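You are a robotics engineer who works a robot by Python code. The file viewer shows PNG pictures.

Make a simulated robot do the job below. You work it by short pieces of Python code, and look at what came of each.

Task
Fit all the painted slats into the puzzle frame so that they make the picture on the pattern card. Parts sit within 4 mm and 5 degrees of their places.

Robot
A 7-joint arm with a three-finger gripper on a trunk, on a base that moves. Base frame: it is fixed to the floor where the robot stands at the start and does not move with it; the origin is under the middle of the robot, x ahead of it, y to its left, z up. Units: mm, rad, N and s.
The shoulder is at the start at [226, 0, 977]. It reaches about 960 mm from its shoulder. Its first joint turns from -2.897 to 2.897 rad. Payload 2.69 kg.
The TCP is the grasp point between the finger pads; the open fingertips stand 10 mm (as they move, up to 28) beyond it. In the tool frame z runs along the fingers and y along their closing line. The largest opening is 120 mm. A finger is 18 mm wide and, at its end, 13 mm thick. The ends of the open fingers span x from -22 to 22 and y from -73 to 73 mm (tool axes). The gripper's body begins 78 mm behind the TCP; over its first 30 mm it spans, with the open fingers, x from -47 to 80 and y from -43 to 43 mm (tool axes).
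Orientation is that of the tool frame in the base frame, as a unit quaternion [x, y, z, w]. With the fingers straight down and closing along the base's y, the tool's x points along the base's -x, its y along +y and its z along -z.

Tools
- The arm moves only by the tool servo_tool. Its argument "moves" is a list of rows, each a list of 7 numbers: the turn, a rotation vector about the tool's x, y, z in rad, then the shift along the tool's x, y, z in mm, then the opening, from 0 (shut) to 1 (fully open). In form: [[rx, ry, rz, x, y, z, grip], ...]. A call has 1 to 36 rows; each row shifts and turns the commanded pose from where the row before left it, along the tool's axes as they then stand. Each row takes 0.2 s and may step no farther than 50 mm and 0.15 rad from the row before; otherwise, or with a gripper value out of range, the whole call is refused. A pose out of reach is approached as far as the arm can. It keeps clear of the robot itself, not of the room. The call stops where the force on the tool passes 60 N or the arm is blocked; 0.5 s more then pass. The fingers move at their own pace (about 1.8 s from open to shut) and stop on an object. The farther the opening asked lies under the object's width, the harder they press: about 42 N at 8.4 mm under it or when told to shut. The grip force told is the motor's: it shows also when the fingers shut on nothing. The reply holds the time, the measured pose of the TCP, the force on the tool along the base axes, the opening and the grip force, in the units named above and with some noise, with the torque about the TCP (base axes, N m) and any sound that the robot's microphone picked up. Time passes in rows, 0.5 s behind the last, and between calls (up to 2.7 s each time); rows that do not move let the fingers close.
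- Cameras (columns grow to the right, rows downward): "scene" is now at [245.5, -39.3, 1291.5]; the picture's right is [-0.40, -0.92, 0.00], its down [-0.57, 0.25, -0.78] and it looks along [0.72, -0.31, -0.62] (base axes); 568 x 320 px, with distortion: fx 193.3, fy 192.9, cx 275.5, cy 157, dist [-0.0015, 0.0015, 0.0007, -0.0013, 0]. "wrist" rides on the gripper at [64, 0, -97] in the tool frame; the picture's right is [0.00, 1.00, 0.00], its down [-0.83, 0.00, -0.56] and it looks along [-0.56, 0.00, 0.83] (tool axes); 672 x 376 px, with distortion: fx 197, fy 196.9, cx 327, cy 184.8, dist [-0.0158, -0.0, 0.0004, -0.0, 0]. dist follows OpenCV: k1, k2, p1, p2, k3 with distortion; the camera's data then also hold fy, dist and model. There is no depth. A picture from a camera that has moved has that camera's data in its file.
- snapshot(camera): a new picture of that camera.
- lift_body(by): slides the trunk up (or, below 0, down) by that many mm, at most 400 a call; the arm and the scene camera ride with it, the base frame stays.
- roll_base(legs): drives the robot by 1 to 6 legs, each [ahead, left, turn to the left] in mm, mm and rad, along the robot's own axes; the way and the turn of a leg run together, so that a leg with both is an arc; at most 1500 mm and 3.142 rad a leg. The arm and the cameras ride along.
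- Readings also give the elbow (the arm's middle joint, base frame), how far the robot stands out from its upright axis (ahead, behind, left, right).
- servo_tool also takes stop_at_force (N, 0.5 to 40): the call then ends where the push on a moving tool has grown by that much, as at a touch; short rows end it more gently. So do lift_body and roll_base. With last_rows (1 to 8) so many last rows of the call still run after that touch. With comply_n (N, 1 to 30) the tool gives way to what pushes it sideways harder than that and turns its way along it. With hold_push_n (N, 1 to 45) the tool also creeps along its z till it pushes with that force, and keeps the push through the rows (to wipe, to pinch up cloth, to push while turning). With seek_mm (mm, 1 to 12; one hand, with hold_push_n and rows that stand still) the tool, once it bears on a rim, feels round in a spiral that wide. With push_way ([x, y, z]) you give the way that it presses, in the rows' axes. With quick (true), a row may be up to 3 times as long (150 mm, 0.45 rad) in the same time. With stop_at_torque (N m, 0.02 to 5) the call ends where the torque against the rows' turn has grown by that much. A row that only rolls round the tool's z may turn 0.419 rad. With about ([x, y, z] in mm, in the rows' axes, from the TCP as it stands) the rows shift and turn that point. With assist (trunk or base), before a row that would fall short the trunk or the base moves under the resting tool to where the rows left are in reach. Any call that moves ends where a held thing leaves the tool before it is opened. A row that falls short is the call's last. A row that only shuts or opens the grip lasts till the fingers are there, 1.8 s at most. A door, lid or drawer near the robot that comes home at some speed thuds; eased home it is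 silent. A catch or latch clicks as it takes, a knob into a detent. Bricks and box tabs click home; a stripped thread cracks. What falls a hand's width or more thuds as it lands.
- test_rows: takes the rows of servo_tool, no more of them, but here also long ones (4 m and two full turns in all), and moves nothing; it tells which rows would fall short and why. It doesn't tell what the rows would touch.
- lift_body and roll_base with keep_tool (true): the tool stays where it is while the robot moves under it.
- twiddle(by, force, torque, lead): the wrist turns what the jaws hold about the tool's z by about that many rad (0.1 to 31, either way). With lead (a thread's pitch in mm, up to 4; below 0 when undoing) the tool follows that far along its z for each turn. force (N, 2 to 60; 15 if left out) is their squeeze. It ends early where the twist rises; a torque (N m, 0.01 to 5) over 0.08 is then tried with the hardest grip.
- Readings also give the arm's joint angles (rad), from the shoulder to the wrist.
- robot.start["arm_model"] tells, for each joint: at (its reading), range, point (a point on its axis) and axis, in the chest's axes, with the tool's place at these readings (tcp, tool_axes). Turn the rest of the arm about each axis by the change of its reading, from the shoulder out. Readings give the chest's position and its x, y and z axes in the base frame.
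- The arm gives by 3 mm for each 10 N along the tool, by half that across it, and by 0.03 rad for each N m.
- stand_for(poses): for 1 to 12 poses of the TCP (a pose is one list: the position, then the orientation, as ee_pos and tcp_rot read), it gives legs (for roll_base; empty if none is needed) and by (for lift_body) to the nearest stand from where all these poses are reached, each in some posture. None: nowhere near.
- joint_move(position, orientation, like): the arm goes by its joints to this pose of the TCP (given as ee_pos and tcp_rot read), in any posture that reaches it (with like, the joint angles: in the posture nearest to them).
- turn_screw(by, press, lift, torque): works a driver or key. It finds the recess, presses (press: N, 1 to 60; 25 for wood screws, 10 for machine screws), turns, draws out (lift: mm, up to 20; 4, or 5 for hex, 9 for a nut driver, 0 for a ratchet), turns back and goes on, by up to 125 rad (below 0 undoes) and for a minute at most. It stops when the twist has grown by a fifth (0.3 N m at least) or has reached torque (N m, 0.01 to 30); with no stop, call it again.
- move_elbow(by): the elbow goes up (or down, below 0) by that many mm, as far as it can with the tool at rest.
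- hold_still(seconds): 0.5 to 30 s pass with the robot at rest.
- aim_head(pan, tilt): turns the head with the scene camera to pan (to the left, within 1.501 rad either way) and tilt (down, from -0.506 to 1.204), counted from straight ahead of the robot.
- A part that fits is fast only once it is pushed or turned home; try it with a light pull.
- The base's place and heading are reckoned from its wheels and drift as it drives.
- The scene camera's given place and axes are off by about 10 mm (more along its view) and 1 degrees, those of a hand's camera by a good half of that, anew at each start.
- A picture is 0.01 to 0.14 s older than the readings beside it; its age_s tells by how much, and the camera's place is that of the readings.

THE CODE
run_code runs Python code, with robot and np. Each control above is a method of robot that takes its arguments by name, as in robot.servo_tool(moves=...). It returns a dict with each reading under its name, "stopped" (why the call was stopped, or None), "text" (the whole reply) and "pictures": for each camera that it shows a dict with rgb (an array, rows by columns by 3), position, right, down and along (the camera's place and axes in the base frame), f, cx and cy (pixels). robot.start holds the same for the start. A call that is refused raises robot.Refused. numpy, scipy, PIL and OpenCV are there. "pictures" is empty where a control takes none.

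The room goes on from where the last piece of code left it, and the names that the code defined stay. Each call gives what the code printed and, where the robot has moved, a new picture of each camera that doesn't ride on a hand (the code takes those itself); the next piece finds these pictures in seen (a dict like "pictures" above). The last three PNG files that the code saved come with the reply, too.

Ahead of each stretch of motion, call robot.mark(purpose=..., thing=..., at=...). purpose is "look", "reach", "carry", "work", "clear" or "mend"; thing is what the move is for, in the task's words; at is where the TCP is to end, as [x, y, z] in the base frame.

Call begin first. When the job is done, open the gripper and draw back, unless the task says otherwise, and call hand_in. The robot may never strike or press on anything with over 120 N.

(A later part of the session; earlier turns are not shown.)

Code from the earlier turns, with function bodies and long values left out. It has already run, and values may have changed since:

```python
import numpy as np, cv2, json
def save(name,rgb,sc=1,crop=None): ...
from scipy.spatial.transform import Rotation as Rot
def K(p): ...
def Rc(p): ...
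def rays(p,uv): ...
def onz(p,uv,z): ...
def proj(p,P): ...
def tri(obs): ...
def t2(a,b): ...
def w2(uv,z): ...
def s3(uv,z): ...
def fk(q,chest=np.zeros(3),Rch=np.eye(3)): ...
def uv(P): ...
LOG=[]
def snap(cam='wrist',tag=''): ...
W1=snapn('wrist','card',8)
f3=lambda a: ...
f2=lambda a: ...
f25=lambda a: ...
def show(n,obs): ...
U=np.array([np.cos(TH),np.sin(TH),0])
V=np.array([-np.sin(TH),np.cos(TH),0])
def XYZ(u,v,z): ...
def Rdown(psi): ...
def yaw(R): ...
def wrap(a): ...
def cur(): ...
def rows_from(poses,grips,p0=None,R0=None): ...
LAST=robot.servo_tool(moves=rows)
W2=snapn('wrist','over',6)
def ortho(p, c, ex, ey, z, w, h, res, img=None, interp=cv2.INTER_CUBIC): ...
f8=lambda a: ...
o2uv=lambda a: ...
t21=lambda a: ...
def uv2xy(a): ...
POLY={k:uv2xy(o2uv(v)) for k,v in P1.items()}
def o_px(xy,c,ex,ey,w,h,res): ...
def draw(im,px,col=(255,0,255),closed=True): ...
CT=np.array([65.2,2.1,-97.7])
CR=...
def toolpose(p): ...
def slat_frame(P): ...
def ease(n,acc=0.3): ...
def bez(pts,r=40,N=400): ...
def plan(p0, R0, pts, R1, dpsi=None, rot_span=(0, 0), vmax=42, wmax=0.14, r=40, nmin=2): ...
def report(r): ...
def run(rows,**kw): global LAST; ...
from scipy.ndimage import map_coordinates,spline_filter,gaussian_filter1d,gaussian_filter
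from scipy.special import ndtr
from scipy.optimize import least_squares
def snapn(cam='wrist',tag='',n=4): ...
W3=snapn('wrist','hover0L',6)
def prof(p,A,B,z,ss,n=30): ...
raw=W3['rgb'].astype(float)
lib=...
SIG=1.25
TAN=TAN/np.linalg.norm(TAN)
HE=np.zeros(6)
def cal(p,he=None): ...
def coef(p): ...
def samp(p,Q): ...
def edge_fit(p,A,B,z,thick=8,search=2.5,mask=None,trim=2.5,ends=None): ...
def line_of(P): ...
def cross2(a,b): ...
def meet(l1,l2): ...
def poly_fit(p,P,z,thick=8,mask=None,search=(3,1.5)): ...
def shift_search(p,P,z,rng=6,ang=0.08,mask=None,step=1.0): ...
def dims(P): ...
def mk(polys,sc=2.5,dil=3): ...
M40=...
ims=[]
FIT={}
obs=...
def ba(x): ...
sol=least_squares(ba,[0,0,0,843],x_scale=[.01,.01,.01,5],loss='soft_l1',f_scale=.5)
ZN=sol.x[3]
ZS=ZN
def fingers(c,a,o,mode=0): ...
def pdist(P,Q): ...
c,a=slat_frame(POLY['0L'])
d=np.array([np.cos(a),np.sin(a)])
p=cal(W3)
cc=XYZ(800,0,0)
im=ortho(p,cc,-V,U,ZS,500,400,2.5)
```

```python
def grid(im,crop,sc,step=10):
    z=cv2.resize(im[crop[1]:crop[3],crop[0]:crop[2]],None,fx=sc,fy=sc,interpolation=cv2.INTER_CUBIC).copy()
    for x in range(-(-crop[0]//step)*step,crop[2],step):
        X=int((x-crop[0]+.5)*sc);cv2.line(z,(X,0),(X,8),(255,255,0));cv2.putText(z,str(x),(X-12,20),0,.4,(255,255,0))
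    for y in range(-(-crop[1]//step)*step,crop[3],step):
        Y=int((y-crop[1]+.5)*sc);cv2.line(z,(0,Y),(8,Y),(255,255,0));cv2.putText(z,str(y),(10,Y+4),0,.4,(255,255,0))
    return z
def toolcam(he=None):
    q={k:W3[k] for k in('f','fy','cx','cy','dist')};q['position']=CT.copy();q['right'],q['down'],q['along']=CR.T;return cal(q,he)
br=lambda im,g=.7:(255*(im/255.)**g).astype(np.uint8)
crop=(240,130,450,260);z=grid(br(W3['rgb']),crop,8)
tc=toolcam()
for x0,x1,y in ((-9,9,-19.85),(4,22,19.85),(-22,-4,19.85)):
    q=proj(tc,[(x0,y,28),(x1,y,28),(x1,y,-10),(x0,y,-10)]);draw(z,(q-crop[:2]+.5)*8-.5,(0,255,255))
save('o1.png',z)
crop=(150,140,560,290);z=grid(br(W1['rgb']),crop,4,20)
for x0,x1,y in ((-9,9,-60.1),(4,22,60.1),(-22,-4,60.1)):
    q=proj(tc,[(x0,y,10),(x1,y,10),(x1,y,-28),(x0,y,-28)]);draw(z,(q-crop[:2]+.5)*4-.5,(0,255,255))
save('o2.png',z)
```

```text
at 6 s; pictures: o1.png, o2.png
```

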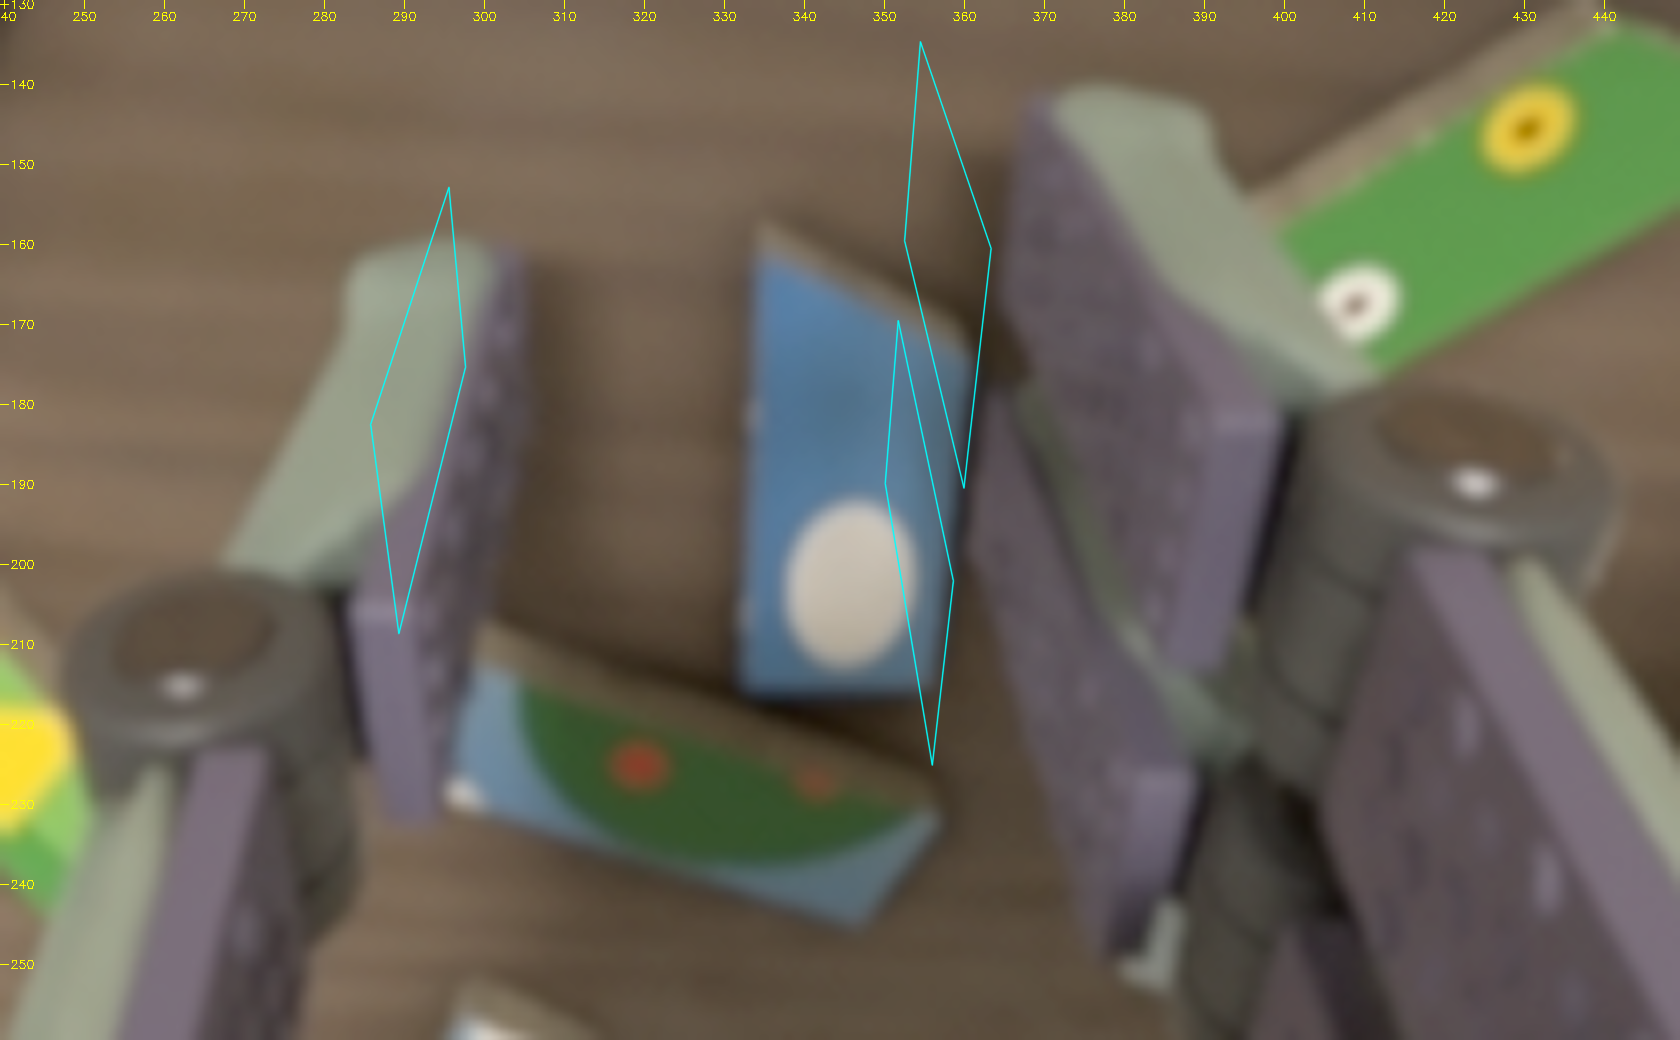

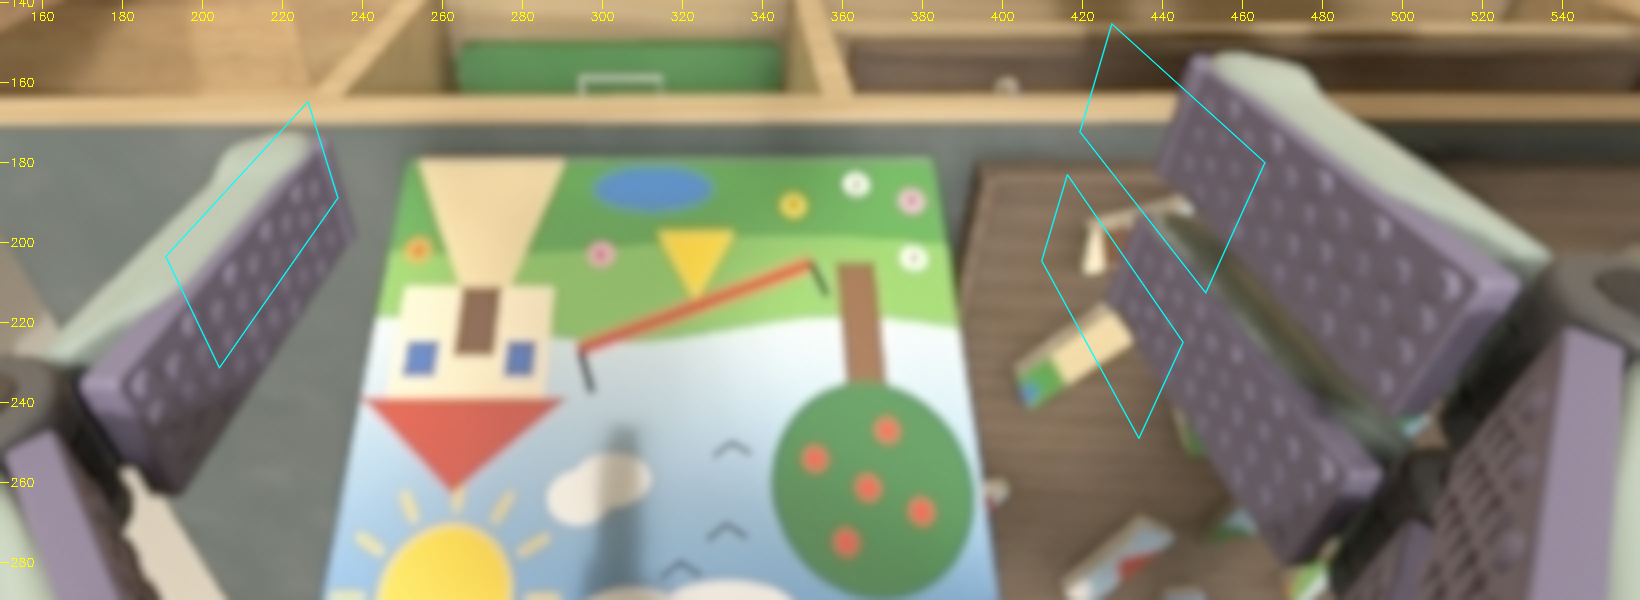

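```python
fp=[((9,-19.85,None),(305,161)),((-9,-19.85,None),(306.5,183)),((22,19.85,None),(367.5,141.5)),((4,19.85,None),(364.5,167)),((-4,19.85,None),(362.5,178)),((-22,19.85,None),(360.3,197.5)),
((9,-60.1,10),(231,174)),((-9,-60.1,10),(238.5,198)),((22,60.1,10),(447,153.5)),((4,60.1,10),(437.5,181)),((-22,60.1,10),(425.5,214))]
def rf(x):
    tc=toolcam(np.r_[HE[:3]+x[4:7],x[:3]]);return np.r_[np.concatenate([proj(tc,[P[0],P[1],x[3] if P[2] is None else P[2]])[0]-q for P,q in fp]),x[4:7]/.003]
sol=least_squares(rf,[0,0,0,28,0,0,0]);print(sol.x,sol.fun.round(1));print(toolcam(np.r_[HE[:3],sol.x[:3]])['position'])
```

```text
[-6.88231508e+00 -5.89647089e+00  7.62946186e+00  2.77014675e+01
 -7.42642040e-05  1.31999872e-04  5.50648772e-04] [-0.8 -0.9 -0.7  0.3 -0.  -0.4 -0.1  0.   0.7 -0.7  0.4  0.8  0.5 -0.4
  0.5  0.5  0.2 -0.2 -0.4  0.4 -0.4  0.5 -0.   0.   0.2]
[ 65.80981122  -4.7942344  -88.08537675]
at 6 s; pictures: none, as the robot has not moved
```

```python
old={id(p):cal(p) for p in (W2,W3)};HE[3:]=sol.x[:3]
ZN=ZS+cal(W2)['position'][2]-old[id(W2)]['position'][2];print(ZN)
for k in POLY:
    p=W3 if k=='0L' else W2
    POLY[k]=onz(cal(p),proj(old[id(p)],np.c_[POLY[k],np.full(4,ZS)]),ZN)[:,:2]
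ZS=ZN;TIP=27.8
c,a=slat_frame(POLY['0L']);d=np.array([np.cos(a),np.sin(a)]);nrm=np.array([-d[1],d[0]])
g=c-10*d+1.0*nrm
print(sorted([(round(min(pdist(f,POLY[k]) for f in fingers(g,a,34)),1),k) for k in POLY])[:3])
p0,R0=toolpose(W3);p1=np.r_[g,ZS+TIP+10];R1=Rdown(a+np.pi)
poses=plan(p0,R0,[p1+[0,0,12],p1],R1);rows=rows_from(poses,[34/120.2]*len(poses),p0,R0)
robot.mark(purpose='reach',thing='top left slat (small cloud)',at=p1.tolist())
run(rows);W4=snapn('wrist','low0L',4);tp=toolpose(W4);print(tp[0]-p1,Rot.from_matrix(R1.T@tp[1]).as_rotvec())
p=cal(W4);P,v=shift_search(p,POLY['0L'],ZS,5,0.06);P,E=poly_fit(p,P,ZS,10);print((P-POLY['0L']).round(1),dims(P).round(1).tolist())
im=ortho(p,c,np.r_[d,0],np.r_[nrm,0],ZS,160,110,6);draw(im,o_px(P,c,d,nrm,160,110,6));draw(im,o_px(POLY['6L'],c,d,nrm,160,110,6))
for f in fingers(g,a,34): draw(im,o_px(f,c,d,nrm,160,110,6),(255,255,0))
save('o1.png',br(im));save('w.png',W4['rgb'],2)
```

```text
832.9825952393342
[(2.8, '6L'), (3.4, '0L'), (10.1, '1L')]
t 7.2 stop None ee [733.4, -177.7, 871.9] F [0.2, 0.3, 0.6] open 33.6 grip 0.1 q [-1.375, 1.785, 1.309, 2.149, 1.248, 1.665, 2.267] elbow uv [ 486.  232. 1064.] chest [254.7, -166.2, 977.2]
  frames differ [22.0, 27.0, 21.0, 20.0, 0.0]
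[-0.62565538 -0.10310442  0.42975951] [-2.95371738e-05  1.34464701e-03 -1.46904752e-03]
[[3.4 1.1]
 [4.4 0.9]
 [4.4 1.6]
 [3.6 0.9]] [[-27.7, 12.5], [37.5, 12.4], [23.9, -12.4], [-27.2, -12.5]]
at 7 s; pictures: scene, o1.png, w.png
```

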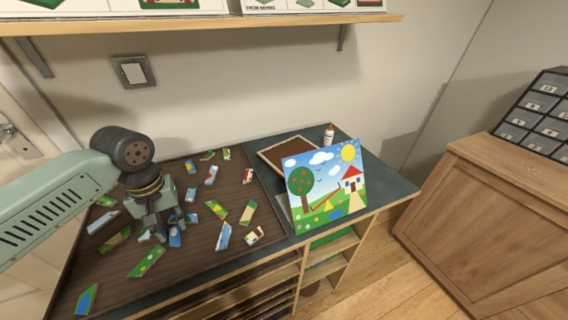

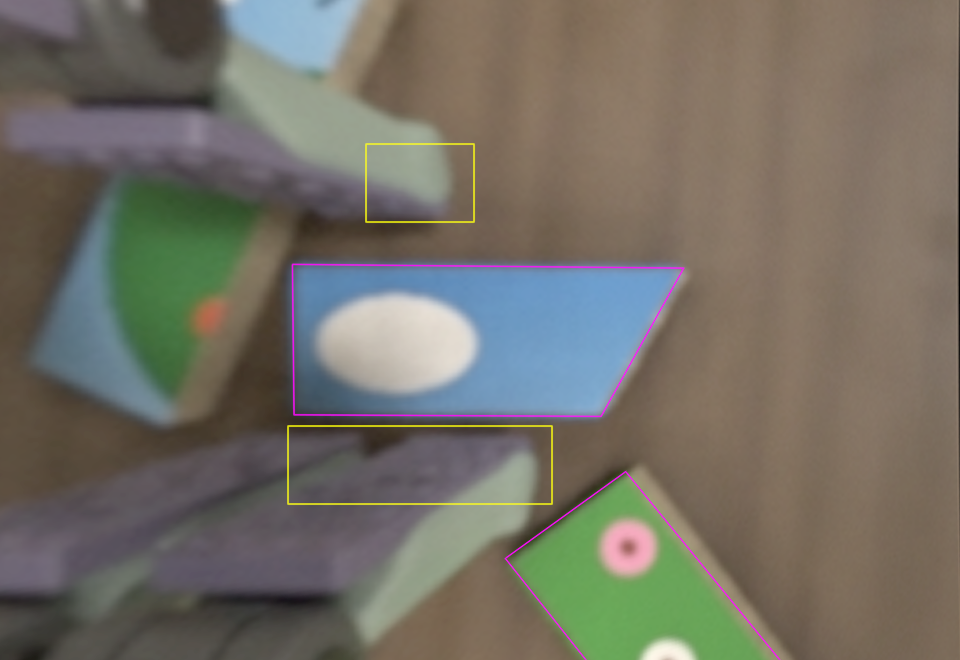

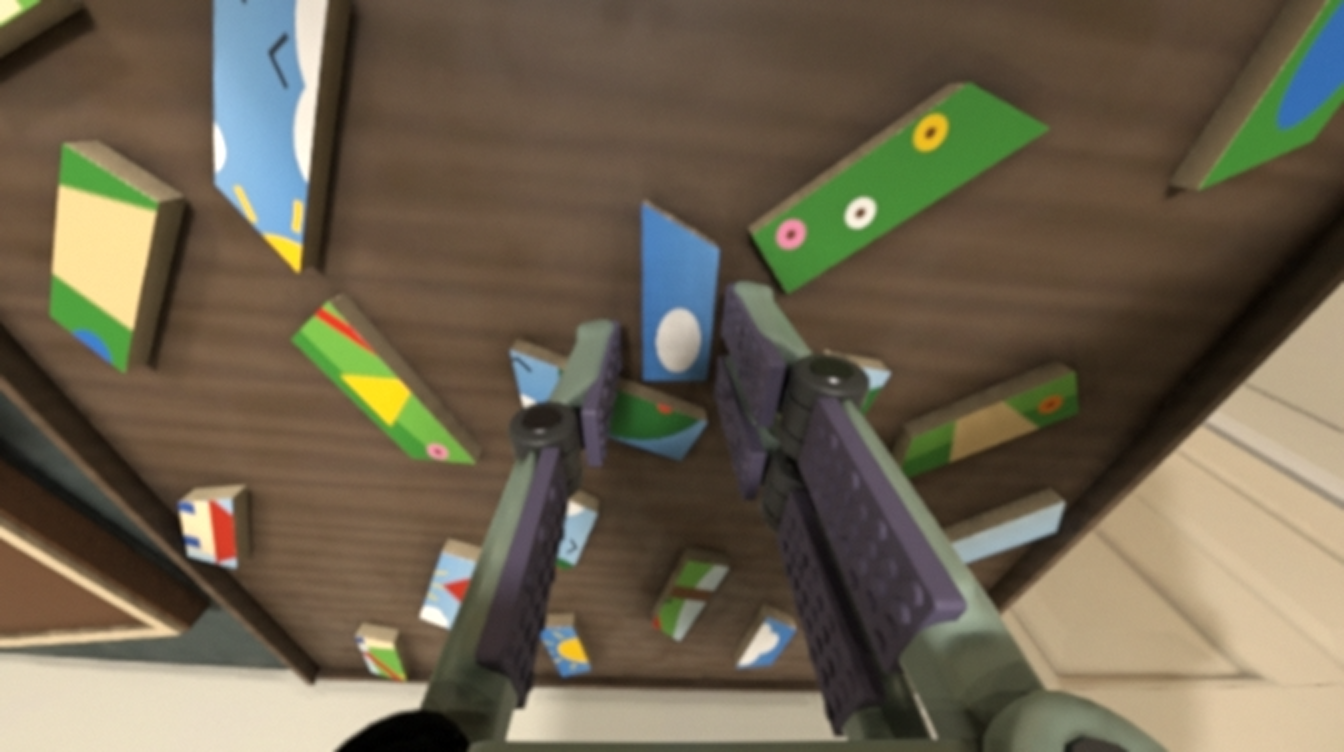

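```python
ps=[robot.snapshot(camera='wrist')['pictures']['wrist'] for i in range(5)]
g_=lambda q:cv2.GaussianBlur(q['rgb'].astype(np.float32),(0,0),1.5)
print([float(np.abs(g_(q)-g_(ps[-1])).max().round()) for q in [W4]+ps],[q['position'] for q in [W4]+ps],[q['rgb'].mean().round(1) for q in [W4]+ps])
D=np.abs(g_(W4)-g_(ps[-1])).max(2);D2=np.abs(g_(ps[0])-g_(ps[-1])).max(2)
save('o1.png',np.clip(np.hstack([D,D2])*12,0,255).astype(np.uint8))
```

```text
[12.0, 49.0, 16.0, 31.0, 29.0, 0.0] [array([ 669.7, -166.4,  969. ]), array([ 669.7, -166.4,  969. ]), array([ 669.7, -166.4,  969. ]), array([ 669.7, -166.4,  969. ]), array([ 669.7, -166.4,  969. ]), array([ 669.7, -166.4,  969. ])] [np.float64(95.0), np.float64(79.2), np.float64(93.5), np.float64(86.8), np.float64(87.8), np.float64(99.8)]
at 7 s; pictures: o1.png
```

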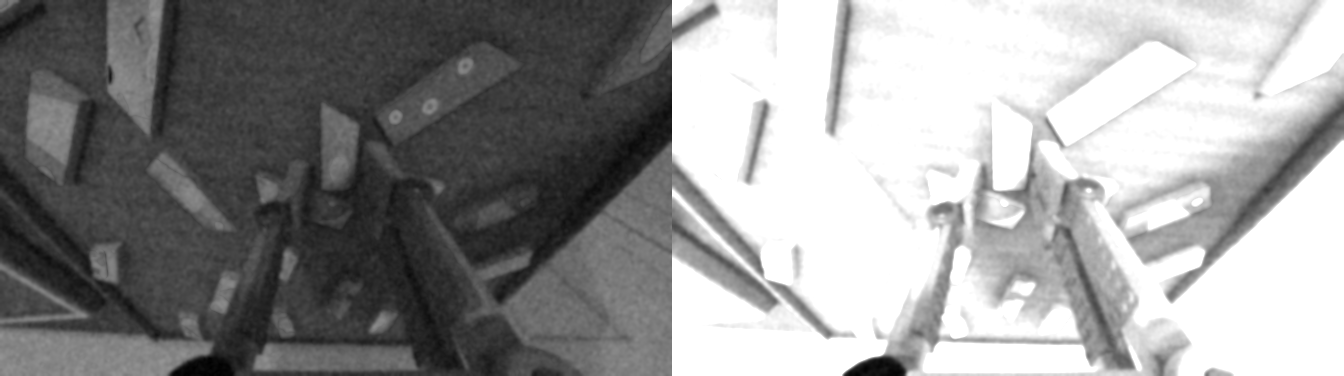

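```python
def snapn(cam='wrist',tag='',n=4):
    ps=[robot.snapshot(camera=cam)['pictures'][cam] for i in range(n+1)]
    def g(q): b=cv2.GaussianBlur(q['rgb'].astype(np.float32),(0,0),1.5);return b*95/b.mean()
    ref=g(ps[-1]);df=[float(np.percentile(np.abs(g(q)-ref),99.95).round()) for q in ps];keep=[q for q,e in zip(ps[1:],df[1:]) if e<28]
    if max(df)>=28: print('  frames differ',df)
    p=dict(keep[-1]);p['f32']=np.mean([q['rgb'].astype(np.float32) for q in keep],0);p['rgb']=p['f32'].round().astype(np.uint8)
    p['tag']=tag;p['cam']=cam;p['last']={k:v for k,v in LAST.items() if k not in('pictures','text','arm_model')}
    LOG.append(p);return p
W4=snapn('wrist','low0L',5);POLY['0L']=poly_fit(cal(W4),P,ZS,10)[0]
# frame: x,y,theta,z,inner W,H, rim
def rect(F,out=0):
    c=np.array(F[:2]);ex=np.array([np.cos(F[2]),np.sin(F[2])]);ey=np.array([-ex[1],ex[0]]);w,h=F[4]/2+out,F[5]/2+out
    return np.array([c-w*ex+h*ey,c+w*ex+h*ey,c+w*ex-h*ey,c-w*ex-h*ey])
for nm,a_,b_ in (('outer fl',(550,651),(358,783)),('outer nl',(377,444),(48,566)),('outer fr',(323,688),(82,807))):
    print(nm,tri([(cal(W2),f25(a_)),(cal(W3),f25(b_))]))
for zr in (838,):
    i=onz(cal(W2),f8([(1457,779),(793,884),(165,392),(950,203)]),zr)[:,:2]
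    e=(i[1]-i[0]+i[2]-i[3])/2;F=np.array([*i.mean(0),np.arctan2(e[1],e[0]),zr,np.linalg.norm(e),np.linalg.norm(i[0]-i[3]+i[1]-i[2])/2,12.]);print(F)
def frame_edges(p,F,search=2.5,mask=None,inner=True,depth=0,ends=None):
    out=[];O=rect(F,F[6]);I=rect(F)
    for i in range(4):
        e=edge_fit(p,O[i],O[(i+1)%4],F[3],0,search,mask,trim=6)
        if e is not None: out.append(('o',i,e))
        if inner:
            e=edge_fit(p,I[(i+1)%4],I[i],F[3],depth,search,mask,trim=4,ends=ends)
            if e is not None: out.append(('i',i,e))
    return out
def frame_res(p,F,eds):
    r=[]
    for kind,i,e in eds:
        Q=rect(F,F[6] if kind=='o' else 0);A,B=Q[i],Q[(i+1)%4];d=(B-A)/np.linalg.norm(B-A)
        X=onz(p,e['q'][[len(e['q'])//5,-1-len(e['q'])//5]],F[3])[:,:2];r+=list(((X-A)@np.array([-d[1],d[0]]))*e['sc']*min(1,e['n']/30)**.5)
    return np.array(r)
for it in range(2):
    ed={id(p):frame_edges(cal(p),F,3,M40) for p in (W2,W3)}
    sol=least_squares(lambda x:np.concatenate([frame_res(cal(p),x,ed[id(p)]) for p in (W2,W3)]),F,x_scale=[1,1,.01,1,1,1,1],loss='soft_l1',f_scale=.5);F=sol.x;print(F.round(3),sol.fun.round(1))
ims=[]
for p in (W2,W3):
    ex=np.array([np.cos(F[2]),np.sin(F[2]),0]);ey=np.array([-ex[1],ex[0],0]);im=ortho(cal(p),F[:2],ex,ey,F[3],290,240,3)
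    for o in (0,F[6]): draw(im,o_px(rect(F,o),F[:2],ex,ey,290,240,3))
    ims.append(br(im))
save('o1.png',np.hstack(ims));print(uv(np.c_[rect(F),np.zeros(4)]))
```

```text
outer fl (array([ 896.9, -531.2,  842.7]), [array([0., 0.]), array([-0., -0.])])
outer nl (array([ 696.8, -529.3,  844.3]), [array([-0.5, -0.5]), array([0.8, 0.6])])
outer fr (array([ 894.2, -748. ,  848.1]), [array([-0.4, -0.4]), array([0.6, 0.4])])
[ 801.15675281 -652.56895707   -1.56106422  838.          207.81102506
  179.0033178    12.        ]
[ 798.599 -644.961   -1.559  843.051  205.796  178.992   11.07 ] [ 0.1  0.4 -0.4 -0.6  0.9  0.2 -0.4 -0.2 -0.1 -0.3  0.2 -0.   0.3  0.
 -0.6  0.   0.5  0.8 -0.1 -0.3 -1.1 -1.2  0.5  0.6  0.1  0.1 -0.   0.2
 -0.7 -1.1  3.3  3.6]
[ 797.118 -642.552   -1.559  844.576  203.197  176.793   11.703] [ 0.1  0.5 -0.2 -0.3  0.9  0.1 -0.3 -0.1 -0.4 -0.6  0.3  0.1  0.3  0.
 -0.2  0.3  0.2  0.5 -0.3 -0.5 -1.6 -1.7  0.2  0.3  0.   0.1  0.3  0.3
  0.1 -0.2 -0.7  0.1]
[[ 985. -322.    0.]
 [1034. -519.    0.]
 [ 863. -562.    0.]
 [ 813. -364.    0.]]
at 7 s; pictures: o1.png
```

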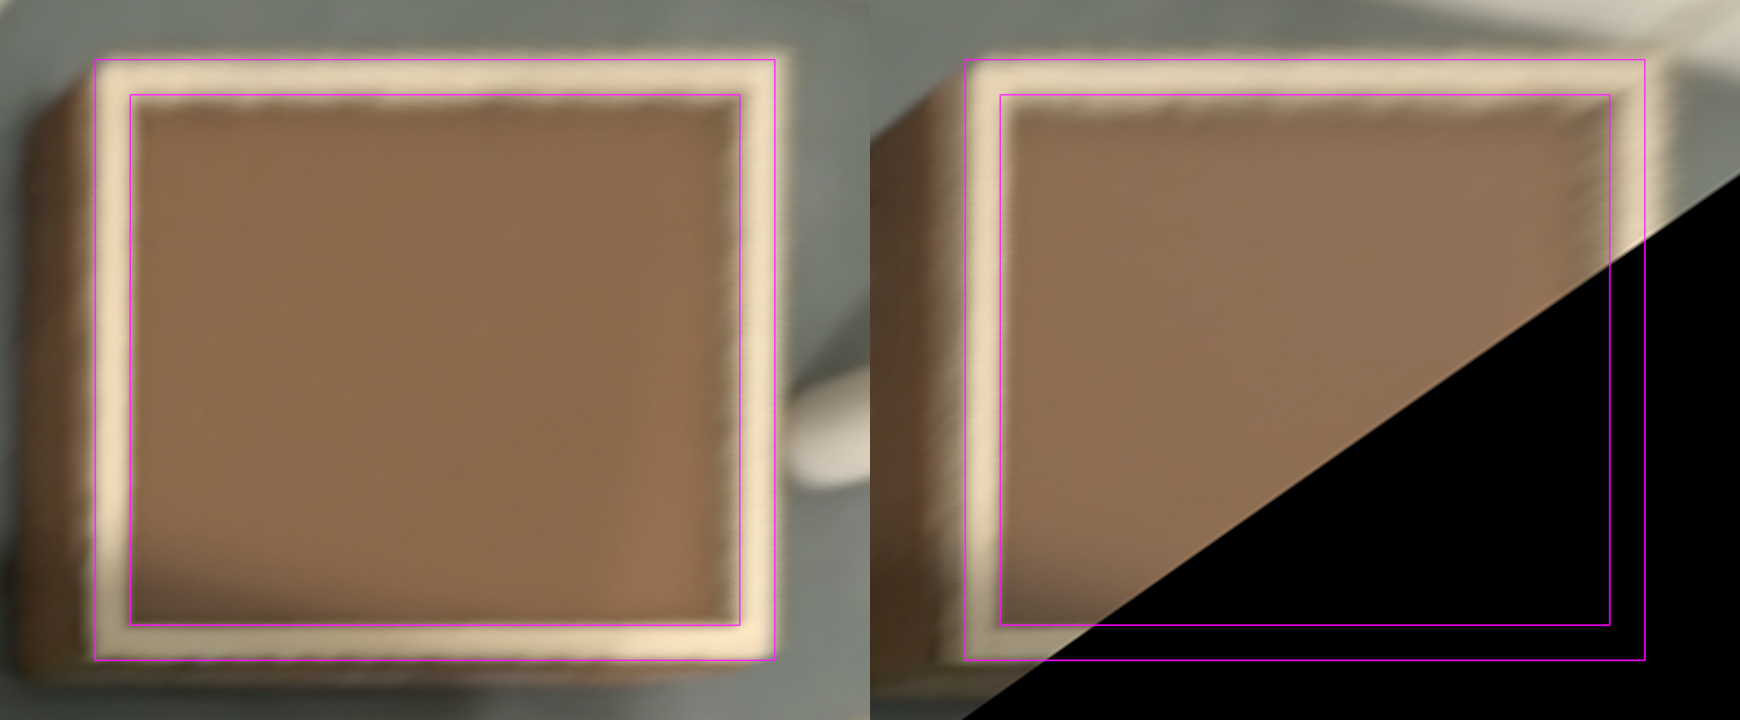

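```python
c,a=slat_frame(POLY['0L']);d=np.array([np.cos(a),np.sin(a)]);nrm=np.array([-d[1],d[0]])
g=c-7*d+0.5*nrm
print(sorted([(round(min(pdist(f,POLY[k]) for f in fingers(g,a,34)),1),k) for k in POLY])[:3])
p0,R0=toolpose(W4);p1=np.r_[g,ZS+TIP-4.5];R1=Rdown(a+np.pi)
poses=[(p1+[0,0,9],R1),(p1+[0,0,3],R1),(p1,R1),(p1,R1),(p1,R1)]
rows=rows_from(poses,[34/120.2]*4+[21.5/120.2],p0,R0)
robot.mark(purpose='reach',thing='top left slat (small cloud)',at=p1.tolist())
run(rows);W5=snapn('wrist','grip0L',4);tp=toolpose(W5);print(tp[0]-p1,Rot.from_matrix(R1.T@tp[1]).as_rotvec())
p=cal(W5);P,v=shift_search(p,POLY['0L'],ZS,3,0.04);P,E=poly_fit(p,P,ZS,10);print((P-POLY['0L']).round(1),dims(P).round(1).tolist())
crop=(240,90,450,260);z=grid(br(W5['rgb']),crop,6);draw(z,(proj(p,np.c_[P,np.full(4,ZS)])-crop[:2]+.5)*6-.5);save('o1.png',z)
```

```text
[(1.4, '6L'), (4.0, '0L'), (10.7, '1L')]
t 8.6 stop None ee [734.7, -175.9, 856.4] F [0.6, -0.6, 0.0] open 24.9 grip 11.4 q [-1.379, 1.766, 1.339, 2.159, 1.279, 1.651, 2.278] elbow uv [ 487.  236. 1054.] chest [254.7, -166.2, 977.1]
  !! ['mean force: [0.21, 0.05, 0.2]']
[0.50940249 0.96571111 0.41112696] [-0.00158744  0.00158384 -0.00153155]
[[ 0.3  1. ]
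 [ 0.3  0.6]
 [ 0.7  0.7]
 [ 0.6 -0.3]] [[-27.4, 11.9], [37.8, 12.5], [23.8, -12.5], [-27.3, -11.9]]
at 9 s; pictures: scene, o1.png
```

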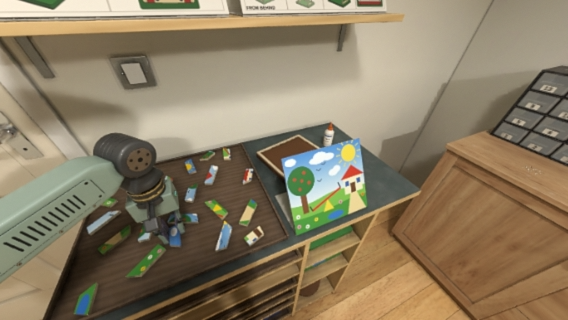

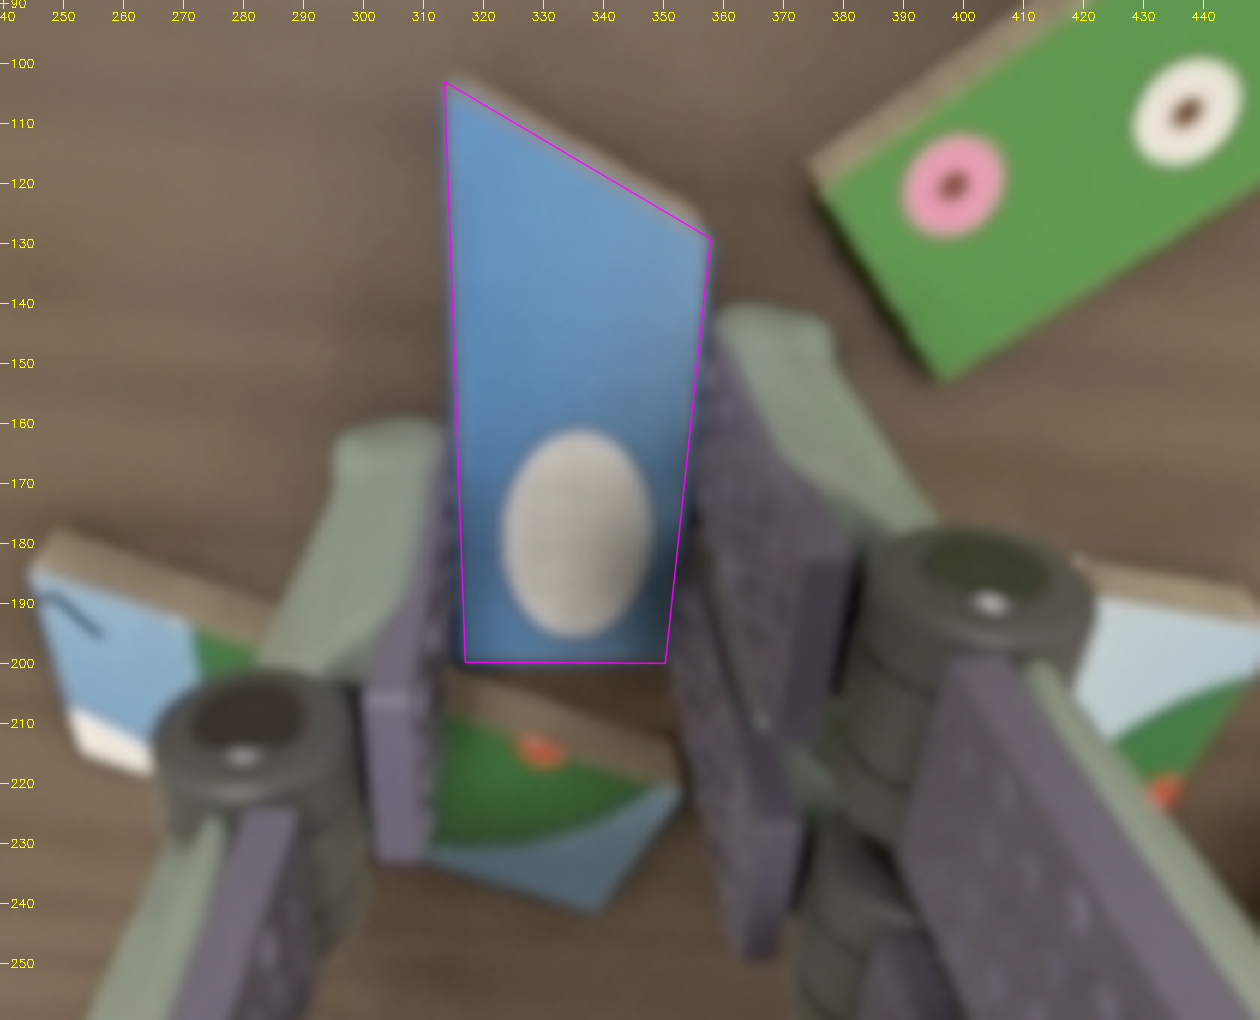

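```python
GR=21.5/120.2
def fr_axes(F): ex=np.array([np.cos(F[2]),np.sin(F[2])]);return np.array(F[:2]),ex,np.array([-ex[1],ex[0]])
p0,R0=toolpose(W5)
HELD=(np.c_[P,np.full(4,ZS)]-p0)@R0;print(HELD.round(1))
fc,ex,ey=fr_axes(F)
R1=Rdown(F[2]+np.pi);xy=fc+ex*(-F[4]/2+3-HELD[0,0])+ey*(F[5]/2-12.5-3);p1=np.r_[xy,F[3]+TIP+5.5+14]
poses=plan(p0,R0,[p0+[0,0,50],np.r_[p1[:2],p0[2]+56],p1],R1,rot_span=(14,8));rows=rows_from(poses,[GR]*len(poses),p0,R0)
print(len(rows),robot.test_rows(moves=rows)['text'])
robot.mark(purpose='carry',thing='top left slat (small cloud)',at=p1.tolist())
run(rows);W6=snapn('wrist','pre0L',5);tp=toolpose(W6);print(tp[0]-p1,Rot.from_matrix(R1.T@tp[1]).as_rotvec())
z=cv2.resize(br(W6['rgb'],.85),None,fx=2.5,fy=2.5,interpolation=cv2.INTER_CUBIC);p=cal(W6)
def draw3(z,p,P,sc,crop=(0,0),col=(255,0,255)):
    P=np.array(P);pts=np.concatenate([P[i]+(P[(i+1)%len(P)]-P[i])*np.linspace(0,1,12)[:,None] for i in range(len(P))])
    ok=(pts-p['position'])@Rc(p)[:,2]>25;draw(z,(proj(p,pts[ok])-crop[:2]+.5)*sc-.5,col)
for o in (0,F[6]): draw3(z,p,np.c_[rect(F,o),np.full(4,F[3])],2.5)
draw3(z,toolcam(),HELD,2.5,col=(0,255,255));save('w.png',z)
```

```text
[[-20.4 -12.1  23.7]
 [ 44.7 -12.3  23.8]
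 [ 30.6  12.7  23.8]
 [-20.5  11.7  23.7]]
15 every row is in reach
t 12.6 stop None ee [867.7, -562.3, 894.5] F [-1.0, 0.4, 0.1] open 24.9 grip 11.3 q [-0.159, 1.915, 1.688, 1.08, 1.22, 1.628, 0.417] elbow uv [ 725.  -87. 1093.] chest [253.8, -164.7, 977.5]
[0.01644692 3.58182399 1.21861985] [0.00498915 0.00489028 0.00275435]
at 13 s; pictures: scene, w.png
```

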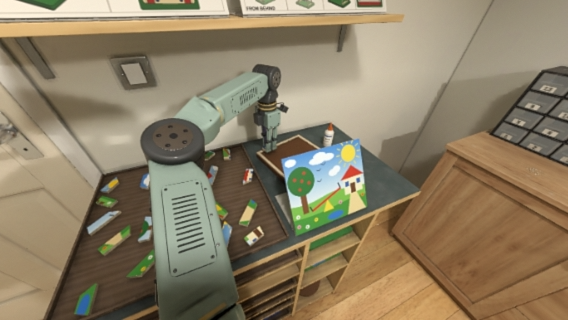

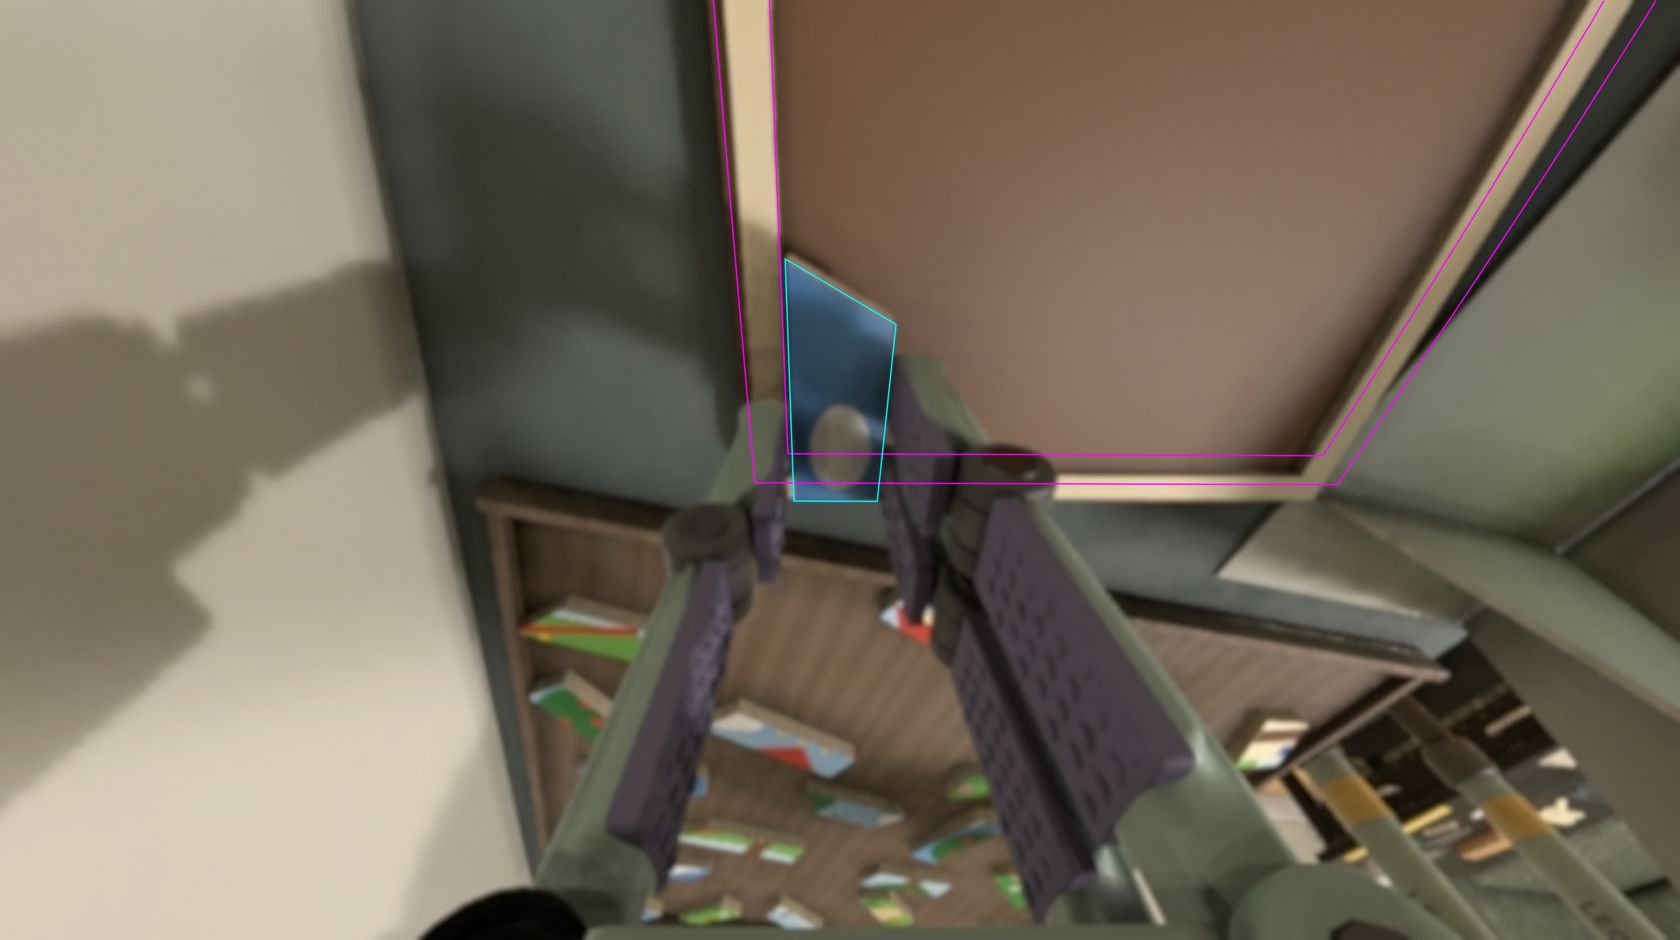

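```python
MH=mk([[(738,408),(760,398),(790,400),(780,245),(905,315),(903,355),(940,355),(955,390),(990,445),(1020,445),(1055,470),(1055,500),(1190,715),(1330,940),(1030,940),(990,840),(950,670),(925,625),(905,622),(880,505),(795,505),(783,578),(752,580),(748,612),(730,630),(665,880),(650,940),(510,940),(545,860),(675,585),(665,540),(675,512),(708,500),(735,440)]])
p=cal(W6);F6=F.copy();F6[3]=848;F6[6]=10
o=onz(p,f25([(1303,472),(770,0),(778,230),(1580,0)]),848)[:,:2];dd=(o[1]-o[2])/np.linalg.norm(o[1]-o[2]);nn=np.array([-dd[1],dd[0]])
F6[2]=np.arctan2(dd[1],dd[0]);F6[5]=(o[1]-o[0])@nn;F6[4]=200;F6[:2]=o[0]+dd*100+nn*F6[5]/2;print(F6)
for it in range(2):
    e6=frame_edges(p,F6,3,MH)
    def r6(x): G=F6.copy();G[[0,1,2,5,6]]=x;return frame_res(p,G,e6)
    sol=least_squares(r6,F6[[0,1,2,5,6]],x_scale=[1,1,.01,1,1]);F6[[0,1,2,5,6]]=sol.x;print(F6.round(3),sol.fun.round(2),[(k,i,e['n']) for k,i,e in e6])
ex=np.array([np.cos(F6[2]),np.sin(F6[2]),0]);ey=np.array([-ex[1],ex[0],0]);cc=F6[:2]-50*ex[:2]
im=ortho(p,cc,ex,ey,F6[3],170,230,5)
for o in (0,F6[6]): draw(im,o_px(rect(F6,o),cc,ex,ey,170,230,5))
save('o1.png',br(im))
im=ortho(p,XYZ(900,-130,0),-V,U,ZS,360,440,3)
for k in POLY: draw(im,o_px(POLY[k],XYZ(900,-130,0),-V,U,360,440,3))
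save('o2.png',br(im))
```

```text
[ 800.04617653 -637.02979043   -1.5651295   848.          200.
  170.01642793   10.        ]
[ 800.429 -634.769   -1.56   848.     200.     169.229    9.658] [ 0.31 -0.32  0.07 -0.05 -0.33  0.07  0.2   0.06  0.24  0.11 -0.02 -0.31] [('o', 0, 28), ('i', 0, 15), ('o', 2, 40), ('i', 2, 40), ('o', 3, 31), ('i', 3, 33)]
[ 800.436 -634.725   -1.559  848.     200.     169.236    9.651] [ 0.32 -0.3   0.03 -0.06 -0.3   0.05  0.2   0.05  0.2   0.09  0.04 -0.31] [('o', 0, 28), ('i', 0, 15), ('o', 2, 41), ('i', 2, 41), ('o', 3, 31), ('i', 3, 32)]
at 13 s; pictures: o1.png, o2.png
```

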